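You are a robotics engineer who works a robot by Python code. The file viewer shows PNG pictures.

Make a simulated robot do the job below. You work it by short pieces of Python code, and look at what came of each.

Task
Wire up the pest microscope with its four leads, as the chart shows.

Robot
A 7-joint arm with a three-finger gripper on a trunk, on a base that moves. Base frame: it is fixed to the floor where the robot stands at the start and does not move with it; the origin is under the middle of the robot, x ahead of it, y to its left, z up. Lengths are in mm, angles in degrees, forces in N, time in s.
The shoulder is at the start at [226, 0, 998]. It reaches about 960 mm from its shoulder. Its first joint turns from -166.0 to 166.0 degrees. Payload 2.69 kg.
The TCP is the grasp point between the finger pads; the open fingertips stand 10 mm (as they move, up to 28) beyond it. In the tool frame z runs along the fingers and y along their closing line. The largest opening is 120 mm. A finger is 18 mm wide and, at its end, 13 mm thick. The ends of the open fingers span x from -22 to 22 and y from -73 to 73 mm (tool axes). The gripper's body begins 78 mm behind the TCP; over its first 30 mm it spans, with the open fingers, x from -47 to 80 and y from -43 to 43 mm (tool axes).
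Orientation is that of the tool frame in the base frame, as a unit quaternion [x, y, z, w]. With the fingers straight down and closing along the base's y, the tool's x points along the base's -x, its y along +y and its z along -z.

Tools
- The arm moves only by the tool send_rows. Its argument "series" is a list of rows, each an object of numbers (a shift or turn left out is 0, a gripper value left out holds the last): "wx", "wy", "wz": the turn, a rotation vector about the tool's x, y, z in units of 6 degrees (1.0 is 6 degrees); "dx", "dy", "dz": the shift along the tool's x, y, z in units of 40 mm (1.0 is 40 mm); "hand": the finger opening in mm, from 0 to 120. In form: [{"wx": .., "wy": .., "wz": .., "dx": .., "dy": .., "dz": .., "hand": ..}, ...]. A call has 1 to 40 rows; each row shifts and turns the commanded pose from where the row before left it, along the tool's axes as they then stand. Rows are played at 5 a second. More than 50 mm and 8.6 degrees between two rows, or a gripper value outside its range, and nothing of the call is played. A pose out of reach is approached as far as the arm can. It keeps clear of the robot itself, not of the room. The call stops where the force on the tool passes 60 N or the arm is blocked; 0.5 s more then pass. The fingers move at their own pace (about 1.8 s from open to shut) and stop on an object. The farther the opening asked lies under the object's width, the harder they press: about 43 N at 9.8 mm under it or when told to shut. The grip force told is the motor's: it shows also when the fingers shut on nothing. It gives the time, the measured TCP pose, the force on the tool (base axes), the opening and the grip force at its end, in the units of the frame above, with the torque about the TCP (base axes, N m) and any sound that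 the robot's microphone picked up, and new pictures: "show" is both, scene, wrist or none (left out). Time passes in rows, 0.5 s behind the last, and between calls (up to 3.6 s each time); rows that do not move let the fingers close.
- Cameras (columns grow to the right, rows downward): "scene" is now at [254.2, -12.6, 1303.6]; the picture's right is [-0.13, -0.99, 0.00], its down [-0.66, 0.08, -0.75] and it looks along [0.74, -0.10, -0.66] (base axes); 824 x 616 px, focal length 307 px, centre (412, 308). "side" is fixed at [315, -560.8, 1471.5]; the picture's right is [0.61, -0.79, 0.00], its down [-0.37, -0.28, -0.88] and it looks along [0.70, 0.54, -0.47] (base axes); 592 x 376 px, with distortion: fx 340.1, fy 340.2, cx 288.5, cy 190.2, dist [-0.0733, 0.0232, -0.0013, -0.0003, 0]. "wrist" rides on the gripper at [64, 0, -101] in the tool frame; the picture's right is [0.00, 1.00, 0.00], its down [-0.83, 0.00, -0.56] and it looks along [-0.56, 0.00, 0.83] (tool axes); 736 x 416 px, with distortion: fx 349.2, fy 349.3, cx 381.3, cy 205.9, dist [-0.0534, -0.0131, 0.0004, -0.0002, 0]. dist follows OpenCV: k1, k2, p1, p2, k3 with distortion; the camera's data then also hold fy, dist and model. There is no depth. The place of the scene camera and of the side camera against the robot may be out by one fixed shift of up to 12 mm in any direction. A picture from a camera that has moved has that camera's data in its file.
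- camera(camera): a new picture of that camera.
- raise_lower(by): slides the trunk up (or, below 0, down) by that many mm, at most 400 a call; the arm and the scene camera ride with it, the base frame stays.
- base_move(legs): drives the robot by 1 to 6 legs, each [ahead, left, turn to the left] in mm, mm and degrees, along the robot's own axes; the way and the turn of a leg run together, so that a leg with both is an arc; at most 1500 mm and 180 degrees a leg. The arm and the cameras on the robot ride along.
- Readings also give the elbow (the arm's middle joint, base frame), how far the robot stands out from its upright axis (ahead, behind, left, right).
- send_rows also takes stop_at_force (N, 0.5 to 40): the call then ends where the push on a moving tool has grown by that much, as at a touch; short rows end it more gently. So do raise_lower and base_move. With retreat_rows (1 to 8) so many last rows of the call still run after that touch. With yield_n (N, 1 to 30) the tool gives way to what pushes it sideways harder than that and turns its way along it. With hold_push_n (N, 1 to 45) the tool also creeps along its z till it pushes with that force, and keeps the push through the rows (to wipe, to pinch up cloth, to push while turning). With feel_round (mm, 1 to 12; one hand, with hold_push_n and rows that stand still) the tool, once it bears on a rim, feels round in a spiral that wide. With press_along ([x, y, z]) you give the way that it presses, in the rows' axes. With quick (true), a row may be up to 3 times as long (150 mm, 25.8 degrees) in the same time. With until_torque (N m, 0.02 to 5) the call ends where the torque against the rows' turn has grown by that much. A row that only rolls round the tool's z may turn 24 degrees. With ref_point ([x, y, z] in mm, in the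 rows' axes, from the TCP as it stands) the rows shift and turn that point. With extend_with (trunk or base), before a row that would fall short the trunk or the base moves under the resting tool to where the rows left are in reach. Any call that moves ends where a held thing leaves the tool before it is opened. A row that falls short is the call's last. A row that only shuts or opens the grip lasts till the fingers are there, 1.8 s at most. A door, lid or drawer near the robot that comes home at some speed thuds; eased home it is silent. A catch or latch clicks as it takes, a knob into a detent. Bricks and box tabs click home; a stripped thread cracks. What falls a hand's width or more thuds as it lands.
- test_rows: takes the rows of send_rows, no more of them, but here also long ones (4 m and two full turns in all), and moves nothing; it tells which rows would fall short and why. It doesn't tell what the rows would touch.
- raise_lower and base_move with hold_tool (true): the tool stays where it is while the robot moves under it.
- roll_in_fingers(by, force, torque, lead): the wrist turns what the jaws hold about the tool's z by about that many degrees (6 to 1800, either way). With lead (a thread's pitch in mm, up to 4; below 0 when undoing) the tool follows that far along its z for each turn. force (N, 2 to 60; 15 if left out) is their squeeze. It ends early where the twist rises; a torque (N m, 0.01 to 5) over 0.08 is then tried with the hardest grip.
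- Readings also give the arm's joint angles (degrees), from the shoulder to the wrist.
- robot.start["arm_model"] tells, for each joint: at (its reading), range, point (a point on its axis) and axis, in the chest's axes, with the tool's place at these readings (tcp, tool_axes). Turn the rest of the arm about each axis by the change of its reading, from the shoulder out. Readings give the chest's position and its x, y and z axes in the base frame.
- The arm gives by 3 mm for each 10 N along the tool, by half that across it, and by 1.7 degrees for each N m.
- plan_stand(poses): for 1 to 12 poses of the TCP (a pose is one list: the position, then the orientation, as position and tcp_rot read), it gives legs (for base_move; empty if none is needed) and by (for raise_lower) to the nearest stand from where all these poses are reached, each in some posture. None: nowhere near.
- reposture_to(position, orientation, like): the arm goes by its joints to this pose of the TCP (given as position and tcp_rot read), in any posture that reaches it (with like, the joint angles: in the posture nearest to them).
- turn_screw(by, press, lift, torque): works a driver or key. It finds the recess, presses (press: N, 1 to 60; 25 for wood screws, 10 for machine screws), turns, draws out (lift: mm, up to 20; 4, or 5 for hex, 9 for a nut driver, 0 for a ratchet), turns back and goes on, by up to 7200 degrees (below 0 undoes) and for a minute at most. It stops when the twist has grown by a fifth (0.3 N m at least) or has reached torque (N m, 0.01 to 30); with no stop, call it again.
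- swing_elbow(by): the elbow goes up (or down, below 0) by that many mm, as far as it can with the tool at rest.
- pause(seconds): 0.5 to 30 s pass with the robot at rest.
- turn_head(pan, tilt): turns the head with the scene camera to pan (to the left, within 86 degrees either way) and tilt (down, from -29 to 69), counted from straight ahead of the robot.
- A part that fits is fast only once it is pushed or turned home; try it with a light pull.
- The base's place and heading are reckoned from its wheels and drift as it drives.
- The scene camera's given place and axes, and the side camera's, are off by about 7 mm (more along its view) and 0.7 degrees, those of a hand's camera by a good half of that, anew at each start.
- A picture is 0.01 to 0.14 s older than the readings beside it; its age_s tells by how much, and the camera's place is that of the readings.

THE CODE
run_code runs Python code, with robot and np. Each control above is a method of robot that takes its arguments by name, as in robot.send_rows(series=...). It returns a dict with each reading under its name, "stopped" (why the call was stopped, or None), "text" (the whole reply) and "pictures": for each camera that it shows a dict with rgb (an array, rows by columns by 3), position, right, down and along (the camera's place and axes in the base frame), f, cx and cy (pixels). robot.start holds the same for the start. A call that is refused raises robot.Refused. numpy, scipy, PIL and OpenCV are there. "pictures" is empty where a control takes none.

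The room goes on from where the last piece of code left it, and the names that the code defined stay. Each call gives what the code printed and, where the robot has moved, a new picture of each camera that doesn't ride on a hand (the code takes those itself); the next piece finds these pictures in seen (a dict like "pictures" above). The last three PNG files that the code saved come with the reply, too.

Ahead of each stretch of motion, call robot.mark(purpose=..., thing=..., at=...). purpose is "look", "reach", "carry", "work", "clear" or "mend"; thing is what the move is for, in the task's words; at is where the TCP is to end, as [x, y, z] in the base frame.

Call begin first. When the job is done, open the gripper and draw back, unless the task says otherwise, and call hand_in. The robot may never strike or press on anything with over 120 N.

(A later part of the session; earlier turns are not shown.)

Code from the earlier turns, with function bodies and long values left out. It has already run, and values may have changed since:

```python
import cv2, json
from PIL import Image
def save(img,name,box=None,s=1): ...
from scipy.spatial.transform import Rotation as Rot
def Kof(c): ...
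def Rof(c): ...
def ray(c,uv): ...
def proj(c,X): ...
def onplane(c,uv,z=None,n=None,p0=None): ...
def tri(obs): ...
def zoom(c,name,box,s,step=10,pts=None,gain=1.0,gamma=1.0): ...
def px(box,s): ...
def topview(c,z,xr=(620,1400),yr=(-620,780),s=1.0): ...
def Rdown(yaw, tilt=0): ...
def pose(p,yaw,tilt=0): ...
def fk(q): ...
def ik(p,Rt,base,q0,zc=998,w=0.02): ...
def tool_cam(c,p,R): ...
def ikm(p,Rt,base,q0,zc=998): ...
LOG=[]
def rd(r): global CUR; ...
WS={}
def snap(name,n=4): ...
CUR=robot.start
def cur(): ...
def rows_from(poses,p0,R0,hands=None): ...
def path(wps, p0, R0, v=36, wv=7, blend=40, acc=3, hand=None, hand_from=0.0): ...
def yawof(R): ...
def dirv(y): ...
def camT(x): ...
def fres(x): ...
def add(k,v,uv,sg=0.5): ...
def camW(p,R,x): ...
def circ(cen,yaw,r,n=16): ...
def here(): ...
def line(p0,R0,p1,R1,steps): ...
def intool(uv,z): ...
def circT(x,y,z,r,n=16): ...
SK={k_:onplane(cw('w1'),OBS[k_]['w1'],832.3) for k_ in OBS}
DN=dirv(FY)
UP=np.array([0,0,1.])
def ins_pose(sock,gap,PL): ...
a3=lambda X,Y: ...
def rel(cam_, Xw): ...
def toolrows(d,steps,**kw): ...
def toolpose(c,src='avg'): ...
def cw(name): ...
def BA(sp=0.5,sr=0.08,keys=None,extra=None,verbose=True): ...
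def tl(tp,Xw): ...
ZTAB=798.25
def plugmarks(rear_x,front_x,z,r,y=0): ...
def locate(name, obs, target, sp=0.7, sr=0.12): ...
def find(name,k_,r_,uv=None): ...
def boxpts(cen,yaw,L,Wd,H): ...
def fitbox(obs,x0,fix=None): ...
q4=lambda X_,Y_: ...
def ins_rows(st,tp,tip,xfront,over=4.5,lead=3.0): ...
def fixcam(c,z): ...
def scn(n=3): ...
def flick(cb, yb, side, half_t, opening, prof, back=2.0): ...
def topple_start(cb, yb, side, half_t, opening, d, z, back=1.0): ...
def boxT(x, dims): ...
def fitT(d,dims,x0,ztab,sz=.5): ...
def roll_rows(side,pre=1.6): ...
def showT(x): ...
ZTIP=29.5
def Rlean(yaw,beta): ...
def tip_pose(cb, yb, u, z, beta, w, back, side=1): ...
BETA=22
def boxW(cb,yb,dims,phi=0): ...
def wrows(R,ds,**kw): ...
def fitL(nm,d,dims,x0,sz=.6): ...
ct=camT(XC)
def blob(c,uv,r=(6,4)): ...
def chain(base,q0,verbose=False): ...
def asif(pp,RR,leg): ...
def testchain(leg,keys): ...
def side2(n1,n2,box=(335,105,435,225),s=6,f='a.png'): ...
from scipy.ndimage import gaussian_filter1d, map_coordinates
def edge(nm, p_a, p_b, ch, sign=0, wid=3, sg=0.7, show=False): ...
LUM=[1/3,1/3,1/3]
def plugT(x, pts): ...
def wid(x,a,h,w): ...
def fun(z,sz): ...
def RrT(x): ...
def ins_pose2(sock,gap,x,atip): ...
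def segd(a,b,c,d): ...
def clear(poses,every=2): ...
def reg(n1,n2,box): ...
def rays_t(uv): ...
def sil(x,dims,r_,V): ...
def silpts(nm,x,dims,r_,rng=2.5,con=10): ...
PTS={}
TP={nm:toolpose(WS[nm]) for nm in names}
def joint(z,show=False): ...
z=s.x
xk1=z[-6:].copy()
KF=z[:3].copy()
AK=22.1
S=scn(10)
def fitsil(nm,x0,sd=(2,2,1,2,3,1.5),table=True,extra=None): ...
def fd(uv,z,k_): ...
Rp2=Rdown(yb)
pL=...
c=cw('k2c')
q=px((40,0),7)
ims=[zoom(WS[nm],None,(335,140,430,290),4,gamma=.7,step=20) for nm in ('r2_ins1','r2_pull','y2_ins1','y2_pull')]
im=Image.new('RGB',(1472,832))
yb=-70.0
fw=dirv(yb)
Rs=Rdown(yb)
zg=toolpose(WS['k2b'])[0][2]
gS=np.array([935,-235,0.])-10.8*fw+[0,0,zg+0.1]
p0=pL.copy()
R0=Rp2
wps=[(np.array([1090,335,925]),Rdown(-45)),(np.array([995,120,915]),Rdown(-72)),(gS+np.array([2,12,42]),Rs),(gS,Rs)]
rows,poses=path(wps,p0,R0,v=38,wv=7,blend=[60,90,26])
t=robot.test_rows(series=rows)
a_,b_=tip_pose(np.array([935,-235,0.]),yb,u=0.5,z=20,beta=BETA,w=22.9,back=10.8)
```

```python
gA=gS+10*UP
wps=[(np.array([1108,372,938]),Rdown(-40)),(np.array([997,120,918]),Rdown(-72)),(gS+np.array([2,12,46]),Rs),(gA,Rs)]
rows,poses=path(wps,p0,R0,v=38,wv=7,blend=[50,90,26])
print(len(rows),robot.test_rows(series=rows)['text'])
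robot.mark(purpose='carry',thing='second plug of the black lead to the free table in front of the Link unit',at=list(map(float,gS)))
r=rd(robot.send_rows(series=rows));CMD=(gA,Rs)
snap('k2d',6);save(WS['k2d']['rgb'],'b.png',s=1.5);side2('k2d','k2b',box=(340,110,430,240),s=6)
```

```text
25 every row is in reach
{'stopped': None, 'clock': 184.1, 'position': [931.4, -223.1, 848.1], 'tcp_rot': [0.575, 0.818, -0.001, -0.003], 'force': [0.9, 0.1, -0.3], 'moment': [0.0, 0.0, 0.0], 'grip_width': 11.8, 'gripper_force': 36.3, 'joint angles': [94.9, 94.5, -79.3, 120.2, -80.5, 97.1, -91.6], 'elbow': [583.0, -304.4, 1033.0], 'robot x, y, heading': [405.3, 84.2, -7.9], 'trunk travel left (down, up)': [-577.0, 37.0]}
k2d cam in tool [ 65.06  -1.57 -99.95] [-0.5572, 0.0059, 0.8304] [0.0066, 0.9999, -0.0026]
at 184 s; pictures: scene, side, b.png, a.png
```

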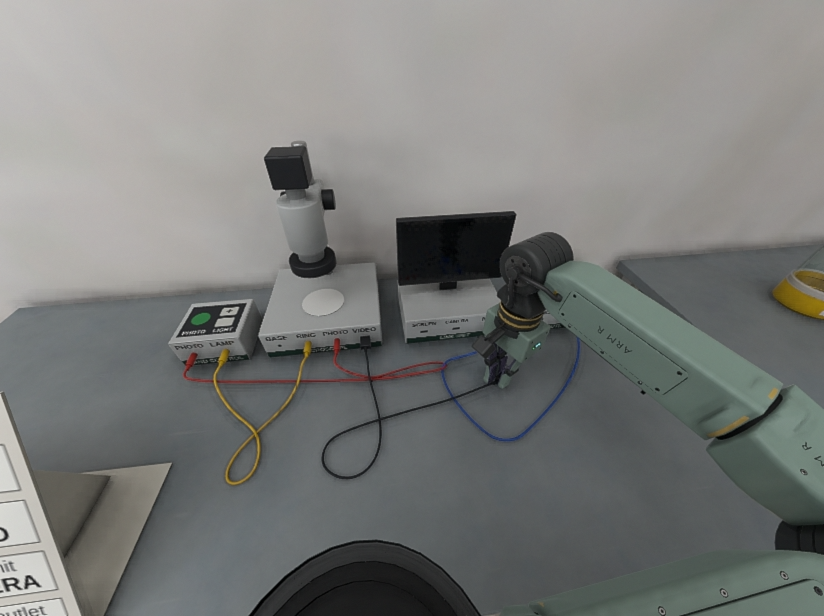

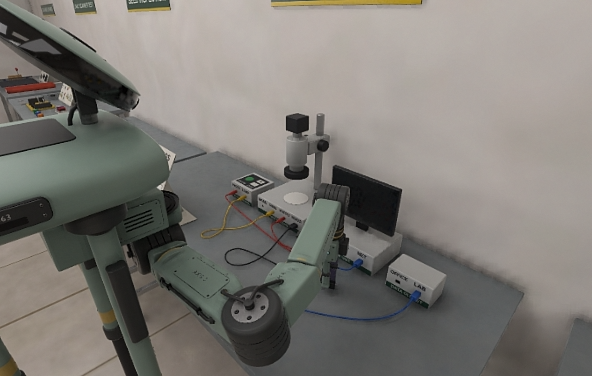

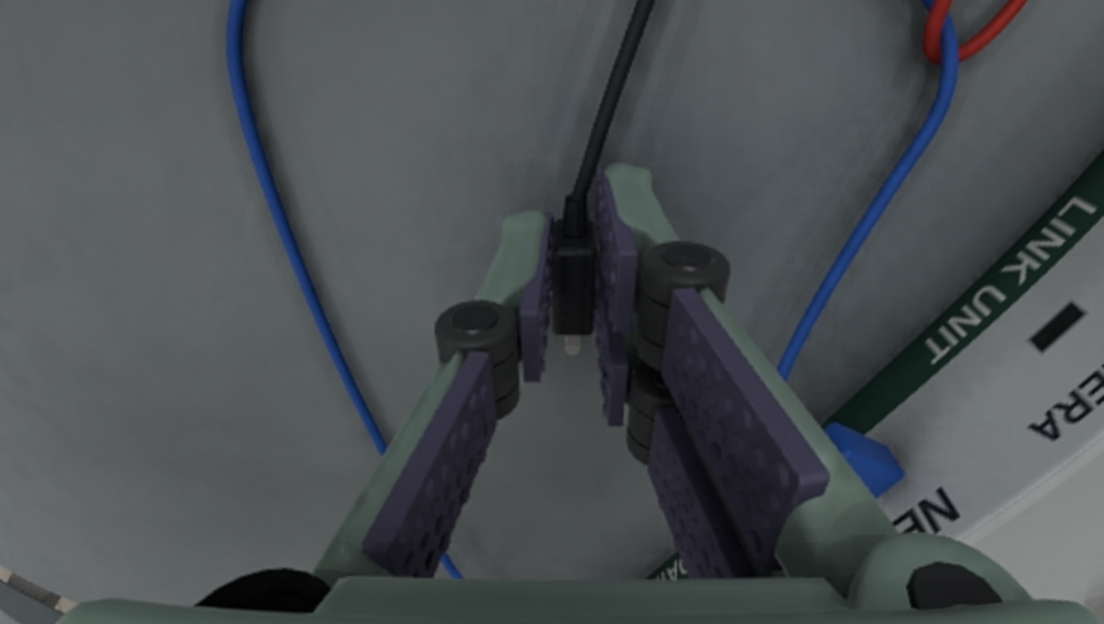

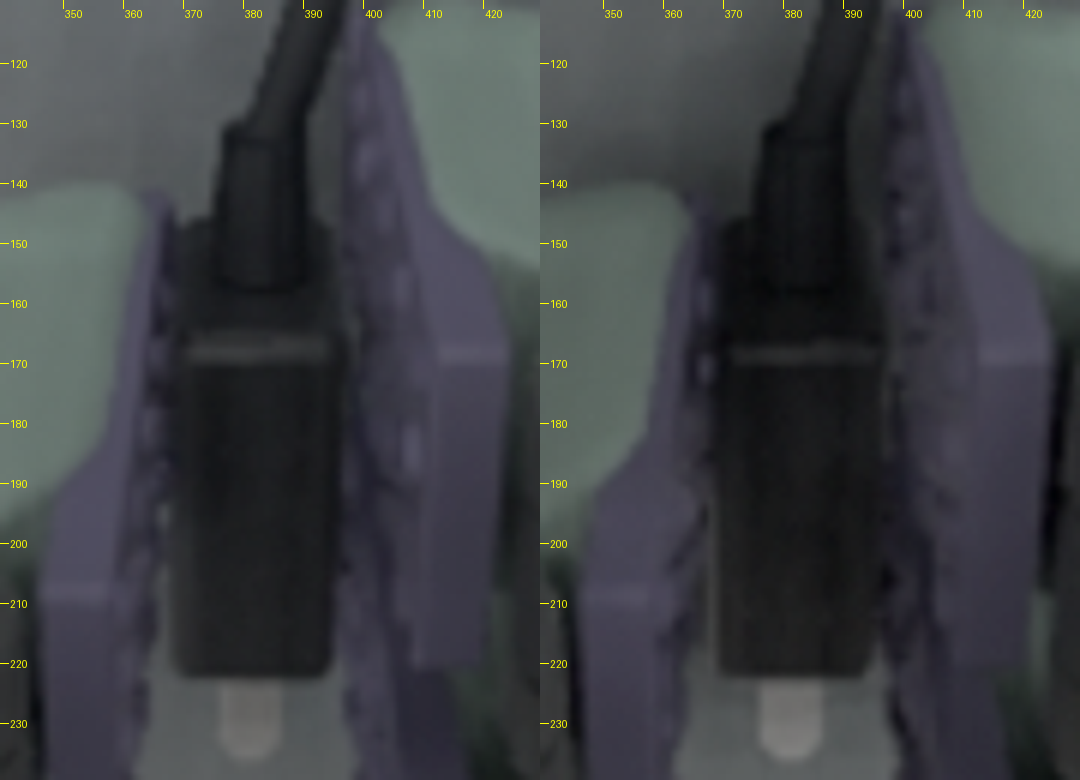

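```python
pm,Rm=toolpose(WS['k2d']);dz_=pm[2]-zg-0.3;print(pm,dz_)
WK=22.9
r=rd(robot.send_rows(series=wrows(Rs,[-dz_*k*UP for k in(.55,.33,.12)])+[{},dict(hand=WK+.05)]));CMD=(gA-dz_*UP,Rs)
snap('k2e',8)
xk2,pts=fitsil('k2e',np.array([-11,0,28.4,0,-90,0]))
zoom(WS['k2e'],'a.png',(340,110,430,240),7,gamma=.55,pts=pts)
```

```text
[ 930.85 -223.51  847.63] 10.657908019712817
{'stopped': None, 'clock': 185.3, 'position': [932.0, -223.9, 837.1], 'tcp_rot': [0.575, 0.818, -0.001, -0.003], 'force': [0.1, 0.1, -0.6], 'moment': [0.03, -0.02, -0.02], 'grip_width': 22.7, 'gripper_force': 0.2, 'joint angles': [94.9, 93.8, -80.5, 120.3, -81.7, 96.4, -91.7], 'elbow': [584.6, -304.6, 1027.5], 'robot x, y, heading': [405.3, 84.2, -7.9], 'trunk travel left (down, up)': [-577.0, 37.0]}
   > mean force: [0.28, 0.29, -0.22]
k2e cam in tool [  65.92   -2.77 -102.14] [-0.556, 0.0053, 0.8311] [0.0079, 0.9999, -0.0012]
k2e 36 [-10.17  -0.09  28.76  -0.67 -91.27  -0.14] 0.1
at 185 s; pictures: scene, side, a.png
```

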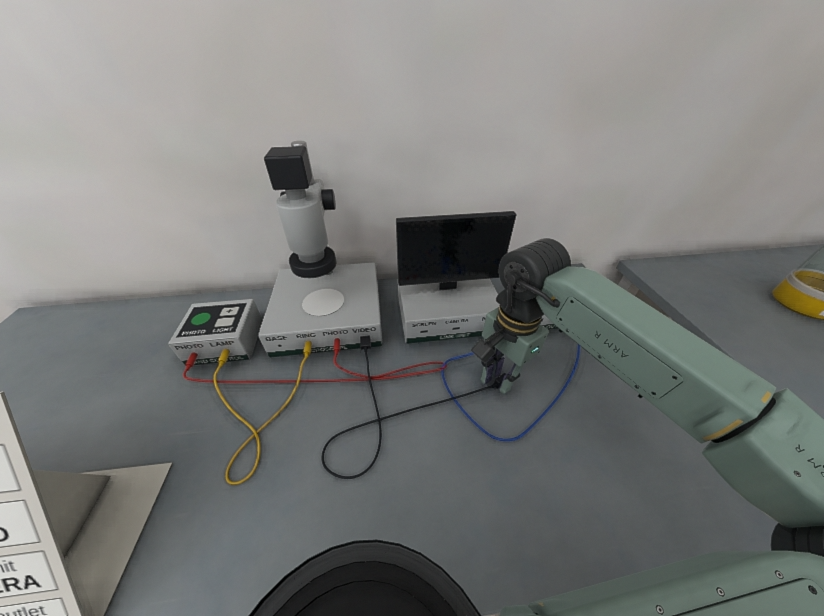

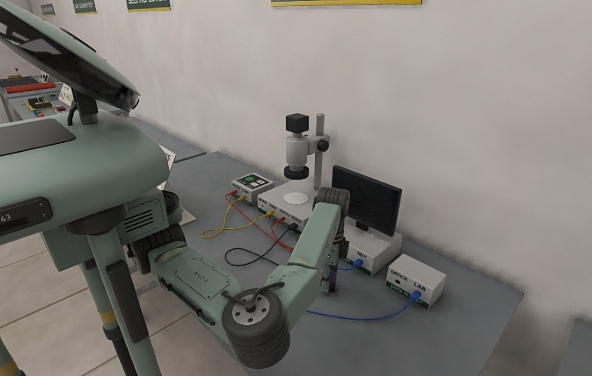

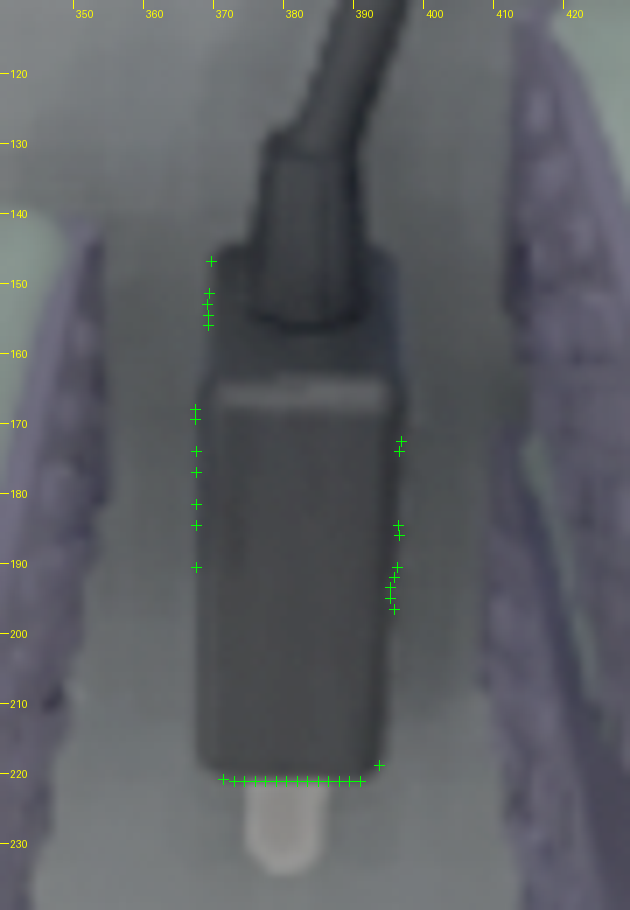

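```python
nm='k2e';print('opening vs 22.1: ',reg('k1a',nm,(330,134,354,185)),reg('k1a',nm,(414,104,445,150)))
pm,Rm=toolpose(WS['k2e']);cb=(pm+Rm.apply(xk2[:3]))*[1,1,0];yb=yawof(Rm)+xk2[3];fw=dirv(yb);lat=dirv(yb+90);print(cb,yb,pm-CMD[0])
p0=pm+0.6*(CMD[0]-pm)
poses=[tip_pose(cb,yb,u=u_,z=z_,beta=be,w=WK,back=bk) for u_,z_,be,bk in ((11.5,12,1.5,10.4),(11.3,20,6.5,10.6),(8.5,25.5,13,10.9),(4,26.5,18.5,11),(1.3,25,21.3,11),(0.6,23.2,22,11))]
rows=rows_from(poses,p0,Rs);Rl=poses[-1][1]
print(robot.test_rows(series=rows)['text'])
robot.mark(purpose='reach',thing='second plug of the black lead (fingertips onto its top)',at=list(map(float,poses[-1][0]-3*UP)))
r=rd(robot.send_rows(series=rows));CMD=(CMD[0]+poses[-1][0]-p0,Rl)
snap('k2f',8);pm,Rm=toolpose(WS['k2f']);cc=Rm.inv().apply(cb+[0,0,ZTAB+10.2]-pm)
xk2,pts=fitsil('k2f',np.r_[cc,0,-68,0],sd=(2,2,1,1.5,.7,1))
zoom(WS['k2f'],'a.png',(355,115,425,225),8,gamma=.55,pts=pts)
cbn=(pm+Rm.apply(xk2[:3]))*[1,1,0];tipP=pm+Rm.apply([0,WK/2,ZTIP])
print(pm-CMD[0],'tip u',(tipP-cbn)@lat,'back',-(tipP-cbn)@fw,'z',tipP[2]-(828.6-ZTIP))
p_,R_=TP['k1c'];c_=(p_+R_.apply(z[5+12:5+15]))*[1,1,0];t_=p_+R_.apply([0,22.1/2,ZTIP]);print('first black: u',(t_-c_)@dirv(-8.6),'back',-(t_-c_)@dirv(-98.6))
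```

```text
opening vs 22.1:  [-1.01 -0.12] [1.01 0.  ]
[ 933.9 -233.6    0. ] -70.79612053186261 [-0.61  0.8   1.57]
every row is in reach
{'stopped': None, 'clock': 186.9, 'position': [911.3, -229.7, 844.8], 'tcp_rot': [0.568, 0.801, 0.153, 0.109], 'force': [-0.3, 0.2, 0.2], 'moment': [0.01, 0.01, 0.02], 'grip_width': 22.7, 'gripper_force': 0.0, 'joint angles': [111.2, 81.8, -74.7, 128.4, -83.0, 85.6, -100.3], 'elbow': [483.2, -274.5, 959.0], 'robot x, y, heading': [405.3, 84.2, -7.9], 'trunk travel left (down, up)': [-577.0, 37.0]}
k2f cam in tool [  65.56   -0.24 -103.02] [-0.5549, 0.0021, 0.832] [0.0036, 0.9999, -0.0001]
k2f 37 [-11.91   5.9   42.14  -0.1  -67.44   0.02] 0.06
[0.08 0.76 0.89] tip u 0.47804410672833575 back 11.914099538179121 z 23.320903452675566
first black: u 0.2239546163471376 back 10.340239045027262
at 187 s; pictures: scene, side, a.png
```

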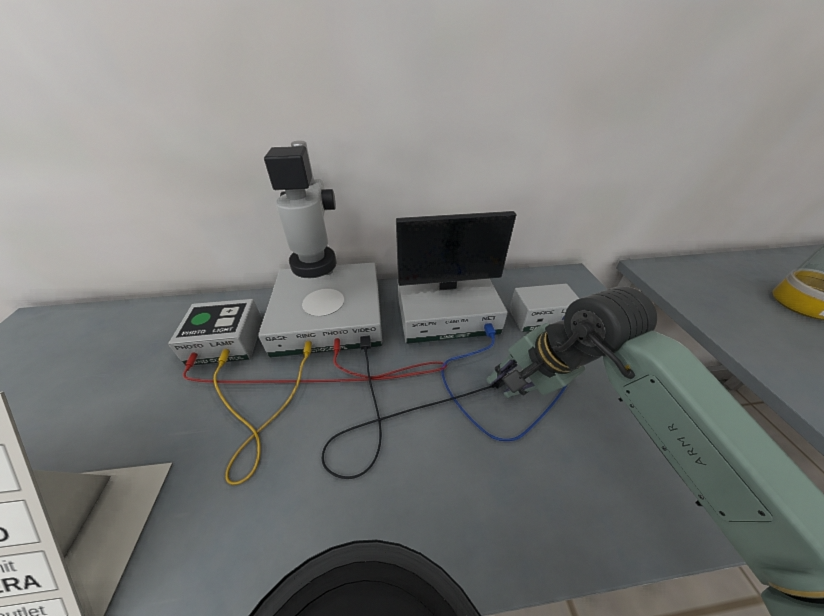

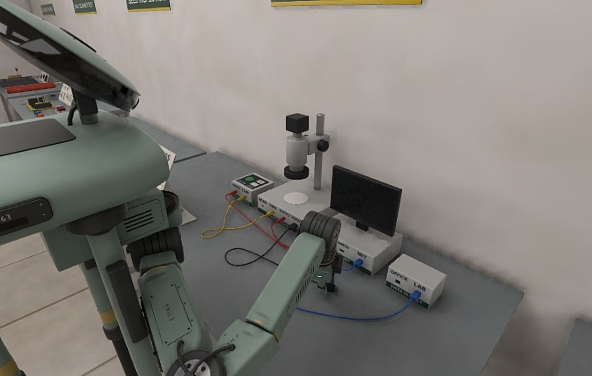

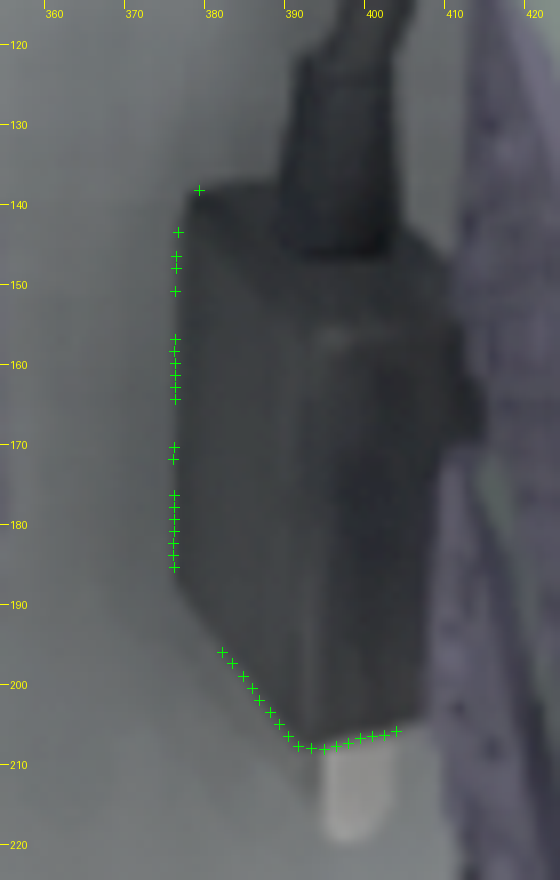

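```python
cb=cbn
rows=wrows(Rl,[-0.4*lat+.4*fw-1.7*UP]+[-k*UP for k in(1.3,1,1,1,1,1,1)])
r=rd(robot.send_rows(series=rows,stop_at_force=3))
snap('k2g',6);pm,Rm=toolpose(WS['k2g']);cc=Rm.inv().apply(cb+[0,0,ZTAB+10.2]-pm)
xk2,pts=fitsil('k2g',np.r_[cc,0,-68,0],sd=(2,2,1,1.5,.7,1))
cbn=(pm+Rm.apply(xk2[:3]))*[1,1,0];tipP=pm+Rm.apply([0,WK/2,ZTIP]);u_=(tipP-cbn)@lat;z_=tipP[2]-(828.6-ZTIP)
print('tip u',u_,'back',-(tipP-cbn)@fw,'z',z_)
if r['stopped'] and -1.3<u_<1.2 and 18<z_<21:
    ROLL2=[(0,2),(1.5,1.6),(3.2,0),(3.4,0),(3.0,.2),(2.2,.5),(1.3,.9),(0,1.4),(-1.2,1.2),(-1.5,.8)]
    robot.mark(purpose='work',thing='second plug of the black lead (roll it flat between the fingers)',at=list(map(float,pm+13*lat-7.5*UP)))
    r=rd(robot.send_rows(series=wrows(Rl,[a*lat-b*UP for a,b in ROLL2]),stop_at_force=25))
    snap('k2h',8);zoom(WS['k2h'],'a.png',(340,120,430,240),9,gamma=0.55)
```

```text
{'stopped': "stopped in row 5: the force on the tool changed by as much as was asked; the commanded pose now lies on the row's line, as far along as the tool got", 'clock': 188.3, 'position': [911.5, -230.7, 842.5], 'tcp_rot': [0.568, 0.801, 0.153, 0.109], 'force': [-0.6, 0.3, -0.5], 'moment': [-0.01, -0.06, 0.01], 'grip_width': 22.7, 'gripper_force': 0.0, 'joint angles': [111.2, 81.6, -75.3, 128.3, -83.5, 85.4, -100.5], 'elbow': [485.3, -275.4, 956.4], 'robot x, y, heading': [405.3, 84.2, -7.9], 'trunk travel left (down, up)': [-577.0, 37.0]}
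   > stopped in row 5: the force on the tool changed by as much as was asked; the commanded pose now lies on the row's line, as far along as the tool got
k2g cam in tool [  64.88   -1.43 -102.09] [-0.5554, 0.0017, 0.8316] [0.004, 0.9999, 0.0007]
k2g 41 [-11.06   7.72  39.57  -0.88 -67.55  -0.1 ] 0.11
tip u -0.25427744893661786 back 11.058721440313166 z 20.37114375628039
{'stopped': None, 'clock': 190.7, 'position': [920.7, -226.8, 834.6], 'tcp_rot': [0.568, 0.801, 0.153, 0.109], 'force': [-0.6, -1.0, 1.1], 'moment': [-0.02, -0.03, 0.04], 'grip_width': 23.5, 'gripper_force': 0.1, 'joint angles': [109.8, 81.3, -76.6, 128.1, -85.0, 84.5, -99.5], 'elbow': [494.2, -277.8, 953.6], 'robot x, y, heading': [405.3, 84.1, -7.9], 'trunk travel left (down, up)': [-577.0, 37.0]}
k2h cam in tool [  64.66   -2.11 -100.31] [-0.5564, 0.002, 0.831] [0.0047, 0.9999, 0.0008]
at 191 s; pictures: scene, side, a.png
```

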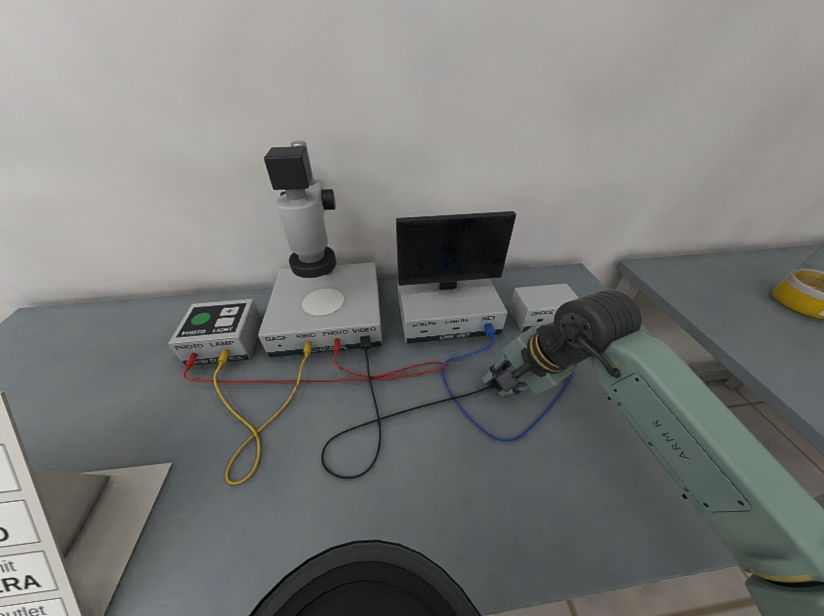

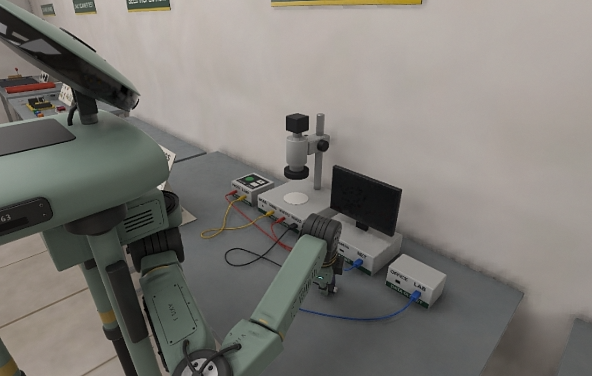

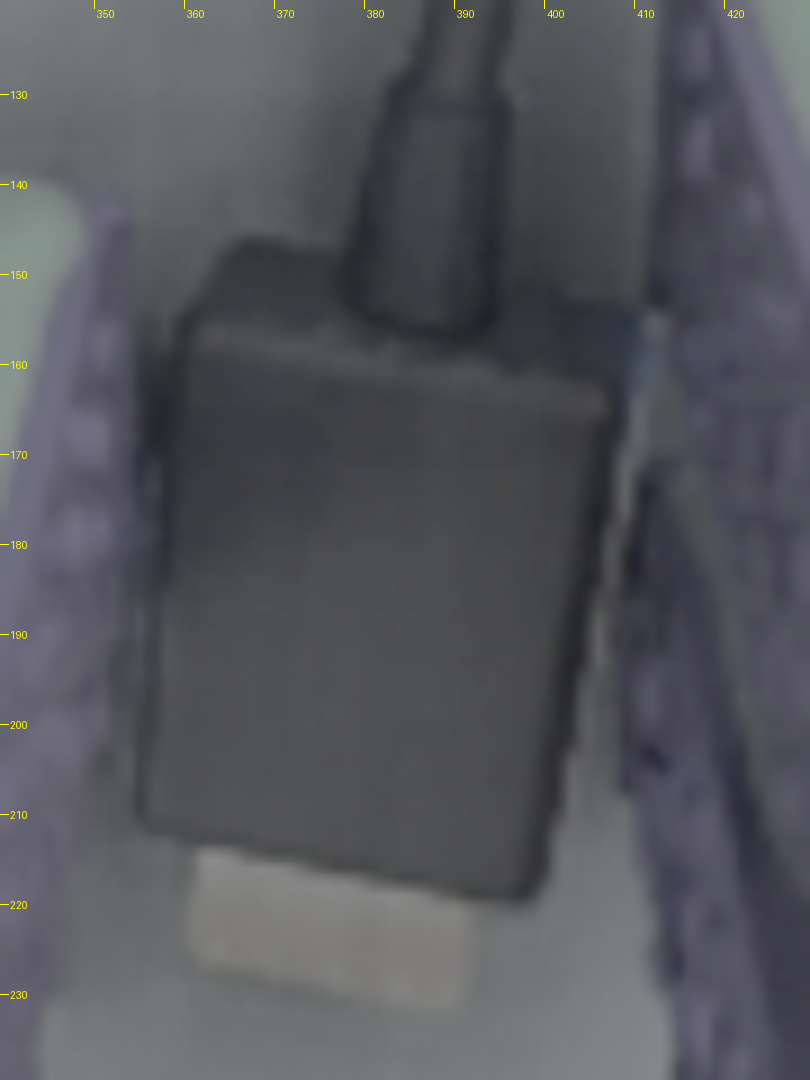

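```python
ex=[edge('k2h',(u_-2.5,v_),(u_+2.5,v_),LUM,-1,1,.6) for u_,v_ in ((358.3,158),(355,202),(354.6,207))]+[edge('k2h',(u_-2.5,v_),(u_+2.5,v_),LUM,1,1,.6) for u_,v_ in ((406.3,182),(404.3,195),(402.3,205),(400.8,214))]
xk2,pts=fitsil('k2h',np.array([-10.5,0,27,-5,-11,0]),sd=(2,2,2,3,5,2),extra=ex)
zoom(WS['k2h'],'a.png',(340,120,430,240),7,gamma=0.55,pts=pts)
h=KF/2
for nm_,(sl,su) in dict(left_low=(1,-1),left_high=(1,1),right_high=(-1,1),right_low=(-1,-1)).items(): print(nm_,plugT(xk2,[[h[0],sl*h[1],su*h[2]],[-h[0],sl*h[1],su*h[2]]]).round(1).tolist())
pm,Rm=toolpose(WS['k2h']);print(pm,[(pm+Rm.apply(v))[2]-ZTAB for v in ([0,11.5,29],[0,-11.5,29],[0,-24.5,29])])
```

```text
k2h 44 [ -9.53  -0.23  26.73  -6.19 -10.21  -2.28] 0.1
left_low [[-24.6, 9.1, 30.0], [2.9, 12.1, 31.1]]
left_high [[-24.0, 7.2, 18.7], [3.6, 10.2, 19.8]]
right_high [[-22.0, -12.6, 22.3], [5.6, -9.6, 23.4]]
right_low [[-22.6, -10.6, 33.6], [4.9, -7.6, 34.7]]
[ 919.92 -227.45  833.87] [np.float64(12.89745175517237), np.float64(4.427525460976199), np.float64(-0.3598241835693443)]
at 191 s; pictures: a.png
```

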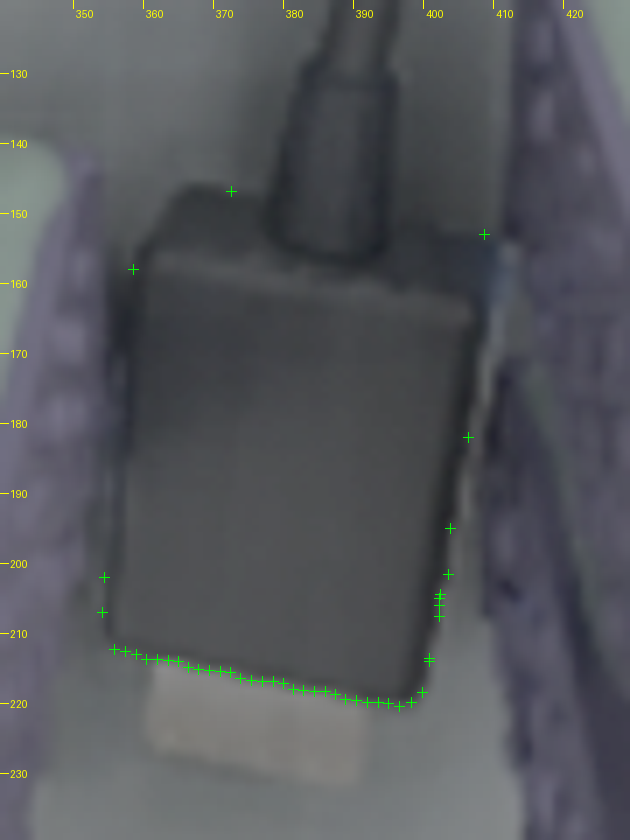

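```python
robot.mark(purpose='reach',thing='second plug of the black lead (grip firmly)',at=list(map(float,pm)))
r=rd(robot.send_rows(series=[dict(hand=10)]))
snap('k2i',10);side2('k2i','k1j',box=(345,120,425,240),s=8)
```

```text
{'stopped': None, 'clock': 191.7, 'position': [920.8, -226.7, 834.6], 'tcp_rot': [0.569, 0.801, 0.153, 0.108], 'force': [0.4, 0.1, 0.3], 'moment': [0.05, 0.0, 0.01], 'grip_width': 21.8, 'gripper_force': 41.2, 'joint angles': [109.7, 81.3, -76.6, 128.1, -85.0, 84.5, -99.4], 'elbow': [493.2, -277.5, 952.3], 'robot x, y, heading': [405.3, 84.2, -7.9], 'trunk travel left (down, up)': [-577.0, 37.0]}
   > mean force: [-0.15, 0.1, 0.03]
k2i cam in tool [  64.75   -2.28 -100.19] [-0.5572, 0.0033, 0.8304] [0.0063, 0.9999, 0.0002]
at 192 s; pictures: scene, side, a.png
```

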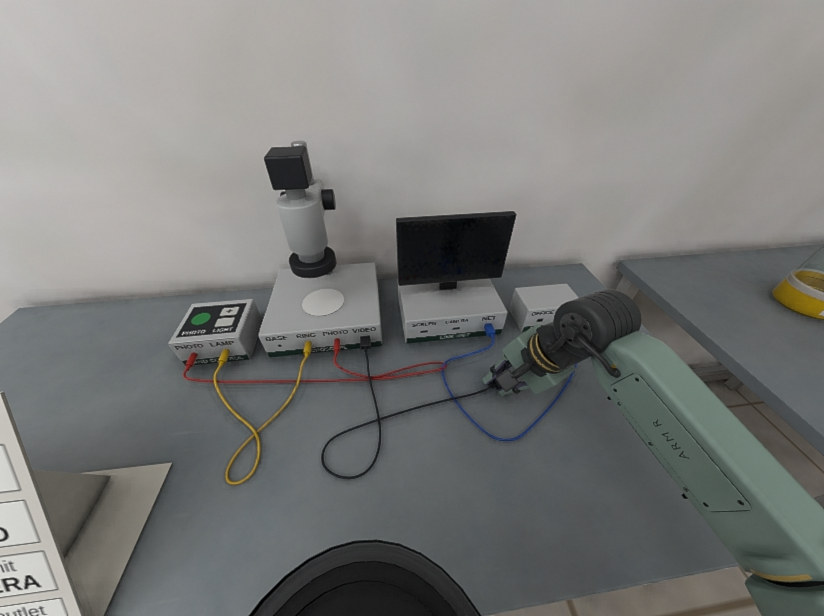

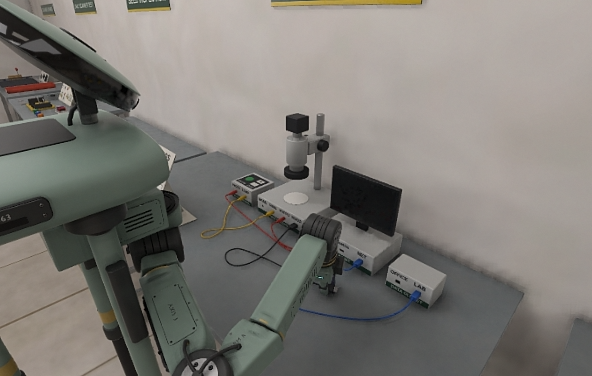

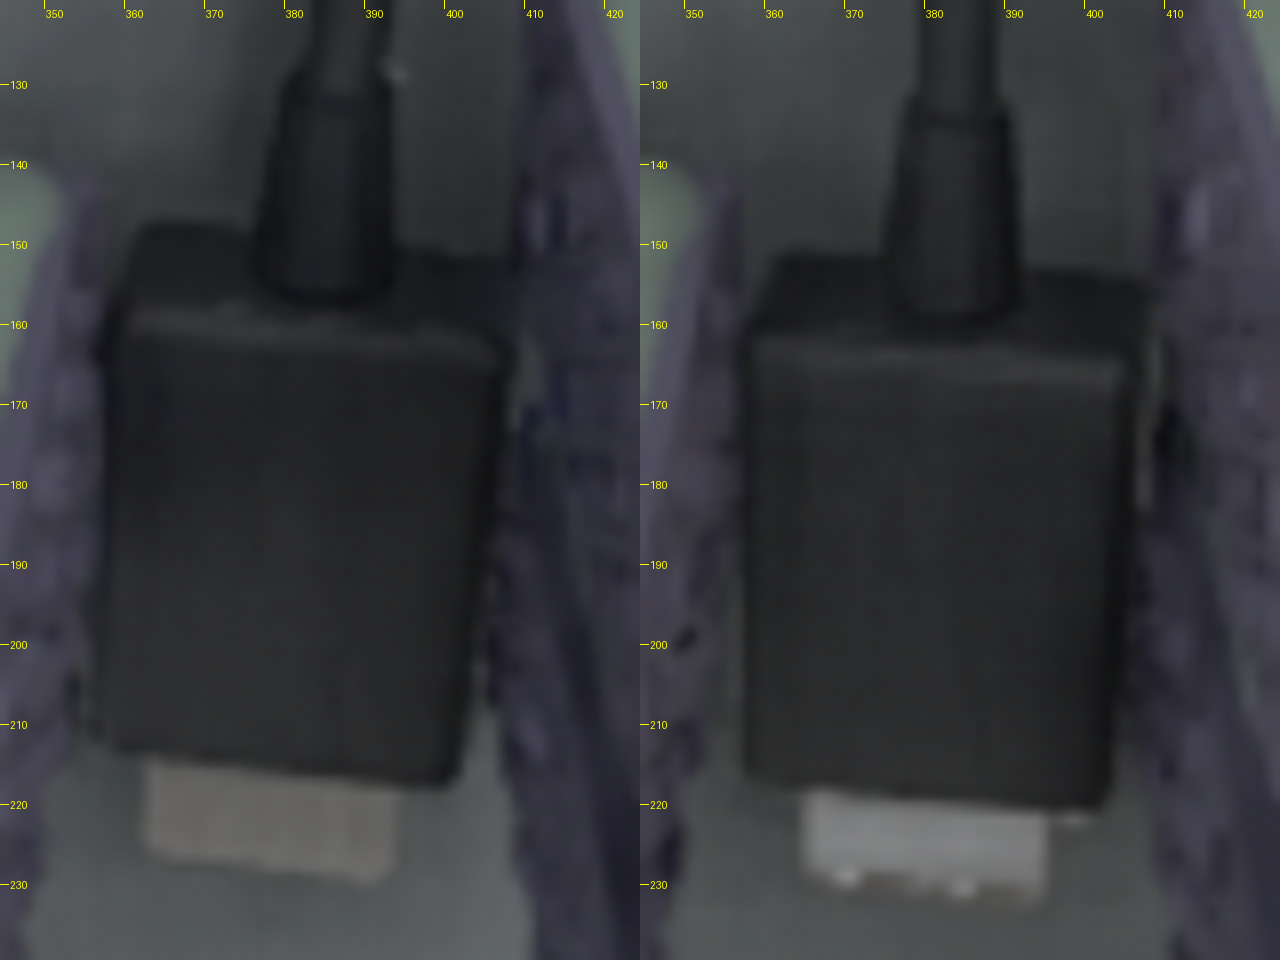

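```python
def sides(nm,pr,pl):
    return [edge(nm,(u_-2.2,v_),(u_+2.2,v_),LUM,-1,1,.6) for u_,v_ in pr]+[edge(nm,(u_-2.2,v_),(u_+2.2,v_),LUM,1,1,.6) for u_,v_ in pl]
ex=sides('k2i',((355.7,205),(355.5,209)),((406.6,180),(405,192),(403.7,202),(402.8,208),(402.2,213)))
ex+=[edge('k2i',(u_,v_-2.5),(u_,v_+2.5),LUM,-1,1,.6) for u_,v_ in ((364,147.3),(367,147.4),(370,147.7),(373,148.2),(396,150.3),(399,150.8),(402,151.2),(405,151.6))]
print(np.round(ex,1).tolist())
xa,pts=fitsil('k2i',np.array([-9.7,0,26.5,-3.5,-5,-1]),sd=(2,2,2,3,5,2),extra=ex)
xb,_=fitsil('k2i',np.array([-9.7,0,26.5,-3.5,-5,-1]),sd=(2,2,2,3,5,2),extra=ex,table=False)
xc,_=fitsil('k1j',xk1,sd=(2,2,2,3,5,2),extra=PTS['k1j'][-9:],table=False)
zoom(WS['k2i'],'a.png',(340,120,430,240),8,gamma=0.55,pts=np.r_[pts,proj(ct,plugT(xa,[[22.1,7,2.2],[22.1,-7,2.2],[-24.5,0,3]]))])
for x in (xa,xb,xc,xk1): print('tip',plugT(x,[[22.1,0,0]])[0],'front corners',plugT(x,[[13.9,10,0],[13.9,-10,0]])[:,0],'left low',plugT(x,[[0,10.1,-5.75]])[0],'boot v',proj(ct,plugT(x,[[-24.5,0,3]])))
```

```text
[[356.0, 205.0], [355.9, 209.0], [406.8, 180.0], [405.1, 192.0], [403.6, 202.0], [403.5, 208.0], [402.6, 213.0], [364.0, 147.1], [367.0, 147.0], [370.0, 147.2], [373.0, 147.3], [396.0, 150.1], [399.0, 150.7], [402.0, 151.5], [405.0, 151.4]]
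k2i 49 [-9.76 -0.08 27.42 -3.98 -6.1  -1.47] 0.1
k2i 46 [-9.62 -0.09 27.14 -3.93 -5.95 -0.65] 0.1
k1j 56 [-10.47  -0.05  25.83  -1.04  -6.59  -1.07] 0.18
tip [-31.8   -1.61  26.85] front corners [-24.28 -22.96] left low [-10.61  10.54  32.06] boot v [386.47 130.64]
tip [-31.67  -1.61  26.89] front corners [-24.16 -22.81] left low [-10.4   10.52  31.81] boot v [386.42 131.  ]
tip [-32.57  -0.45  25.42] front corners [-24.53 -24.21] left low [-10.75  10.64  30.38] boot v [383.17 134.08]
tip [-32.39  -0.36  25.3 ] front corners [-24.31 -24.07] left low [-10.47  10.66  29.96] boot v [382.69 134.23]
at 192 s; pictures: a.png
```

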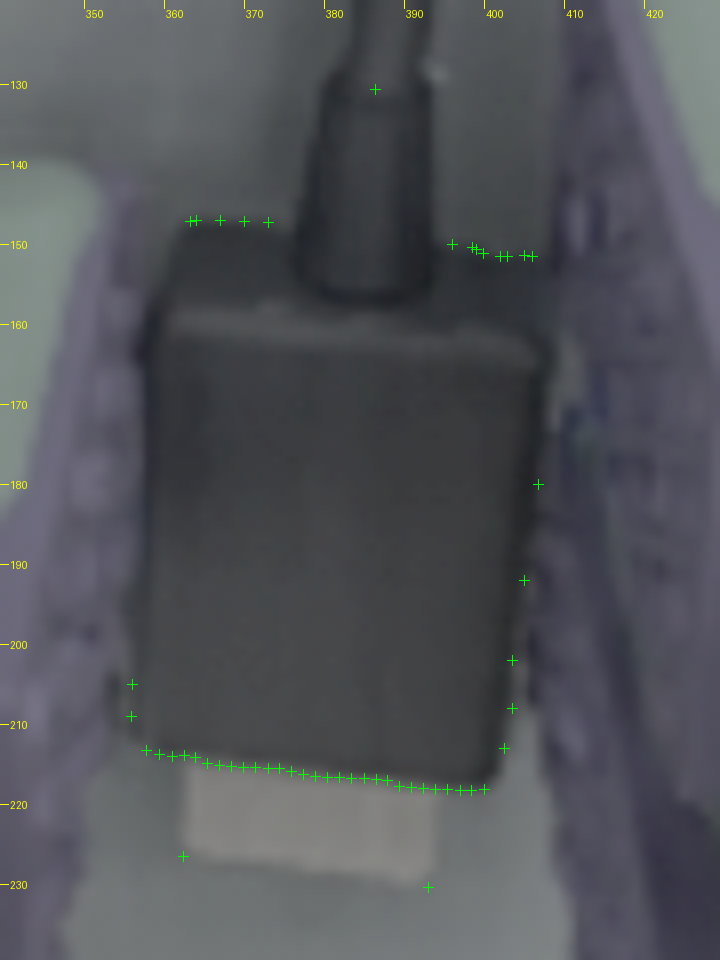

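```python
xk2=np.array([-9.62,-0.08,27.1,-3.8,-6.0,-0.9])
c=cw('k2d');im=S['rgb'].astype(float);bl=cv2.GaussianBlur((im[...,2]-im[...,0]).astype(np.float32),(0,0),.7)
for uv in ((785,370),(820,295),(860,228),(900,168),(935,118),(950,70)):
    u=np.array(uv)/1.5;zs=np.arange(799,840,.5);Xs=np.array([onplane(c,u,z_) for z_ in zs]);pp_=proj(S,Xs)
    sc_=map_coordinates(bl,[pp_[:,1],pp_[:,0]],order=1);print(np.round(Xs[np.argmax(sc_)],1),round(sc_.max()))
pg,Rg=ins_pose2(SK['l_camera'],12,xk2,AK)
p0=np.array(CUR['position']);R0=Rot.from_quat(CUR['tcp_rot'])
wps=[(p0+np.array([8,3,38]),Rlean(-62,15)),(pg-26*DN+9*UP,Rg),(pg,Rg)]
rows,poses=path(wps,p0,R0,v=26,wv=6.8,blend=[20,16])
t=robot.test_rows(series=rows+toolrows([-22,0,0],[1]));print(pg,len(rows),t['text']);clear(poses,3)
```

```text
[ 995.  -229.9  839.5] 50
[1010.1 -216.6  812. ] 50
[ 987.8 -187.2  839.5] 47
[ 989.9 -172.2  836. ] 50
[1016.9 -159.   799. ] 41
[1000.8 -148.5  815.5] 49
[1025.18 -182.88  861.17] 15 every row is in reach
[ 922. -226.  840.] -69 [ 110.   88.  -78.  128.  -81.   80. -101.] el [ 491. -281.  991.] wr [ 845. -255. 1061.] chart 382 509 mic 426
[ 938. -218.  871.] -57 [ 102.   95.  -76.  122.  -75.   86. -110.] el [ 538. -295. 1038.] wr [ 891. -245. 1100.] chart 382 508 mic 407
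[ 958. -205.  872.] -38 [  95.   99.  -78.  119.  -75.   90. -124.] el [ 587. -301. 1059.] wr [ 936. -220. 1105.] chart 382 510 mic 384
[ 982. -190.  871.] -19 [  87.  102.  -80.  117.  -76.   93. -137.] el [ 637. -300. 1078.] wr [ 979. -185. 1106.] chart 382 514 mic 355
[1007. -181.  867.] -4 [  80.  104.  -83.  114.  -79.   95. -148.] el [ 680. -294. 1087.] wr [1014. -157. 1101.] chart 382 520 mic 311
[1025. -183.  861.] -4 [  77.  103.  -84.  111.  -80.   95. -149.] el [ 696. -292. 1083.] wr [1032. -159. 1095.] chart 382 524 mic 303
at 192 s; pictures: scene, side
```

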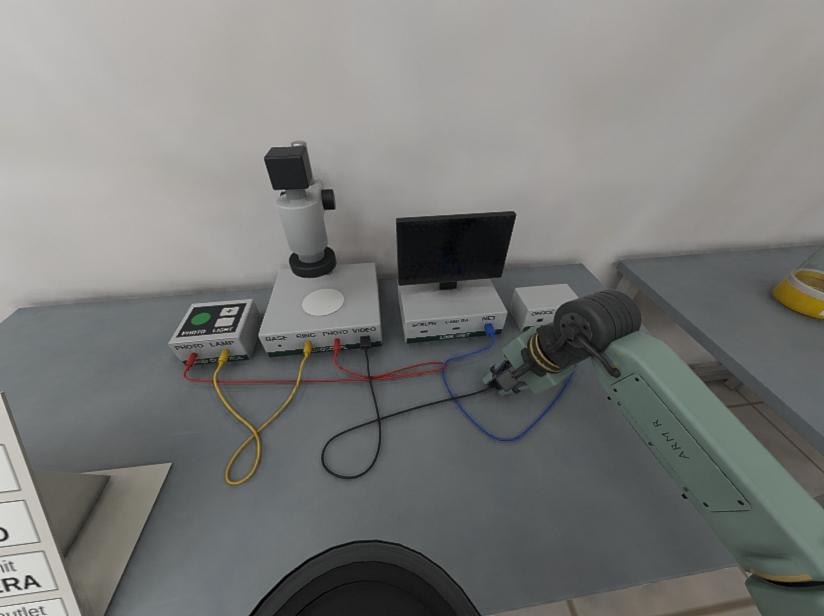

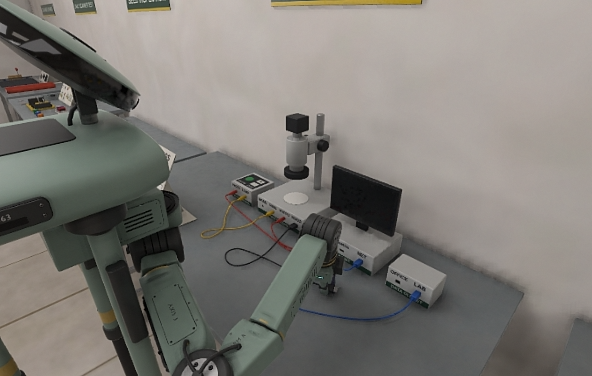

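```python
c=cw('b1k');w_=c['rgb'].astype(float);wb=cv2.GaussianBlur((w_[...,2]-w_[...,0]).astype(np.float32),(0,0),1.5)
for u_ in (440,480,520,560,590,620):
    v_=np.argmax(wb[:110,u_]);zs=np.arange(799,845,.5);Xs=np.array([onplane(c,(u_,v_),z_) for z_ in zs]);pp_=proj(S,Xs)
    sc_=map_coordinates(bl,[pp_[:,1],pp_[:,0]],order=1);print((u_,v_),np.round(Xs[np.argmax(sc_)],1),round(sc_.max()))
```

```text
(440, np.int64(85)) [1004.9 -232.6  825. ] 53
(480, np.int64(79)) [1007.2 -215.7  815.5] 50
(520, np.int64(74)) [1006.6 -199.9  815. ] 47
(560, np.int64(71)) [1007.3 -183.2  813. ] 50
(590, np.int64(71)) [1009.2 -169.1  809.5] 42
(620, np.int64(70)) [1011.3 -153.3  804.5] 45
at 192 s; pictures: none, as the robot has not moved
```

```python
robot.mark(purpose='carry',thing='second plug of the black lead to Link unit CAMERA',at=list(map(float,pg)))
r=rd(robot.send_rows(series=rows));CMD=(pg,Rg)
snap('k2j',8);c=cw('k2j');save(c['rgb'],'b.png',s=1.5)
zoom(c,'a.png',(335,125,435,290),7,gamma=.65,pts=[proj(c,SK['l_camera'])]+list(proj(ct,plugT(xk2,[[AK,7,2.2],[AK,-7,2.2]]))))
```

```text
{'stopped': None, 'clock': 195.2, 'position': [1025.9, -182.8, 861.4], 'tcp_rot': [0.039, 0.998, -0.05, -0.009], 'force': [0.3, -0.6, -0.4], 'moment': [0.02, 0.0, -0.01], 'grip_width': 21.8, 'gripper_force': 41.0, 'joint angles': [76.4, 99.1, -81.9, 111.0, -83.0, 98.1, -148.4], 'elbow': [697.8, -294.5, 1058.4], 'robot x, y, heading': [405.3, 84.1, -7.9], 'trunk travel left (down, up)': [-577.0, 37.0]}
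k2j cam in tool [  65.85   -0.72 -100.22] [-0.5535, 0.0024, 0.8329] [0.0059, 1.0, 0.001]
at 195 s; pictures: scene, side, b.png, a.png
```

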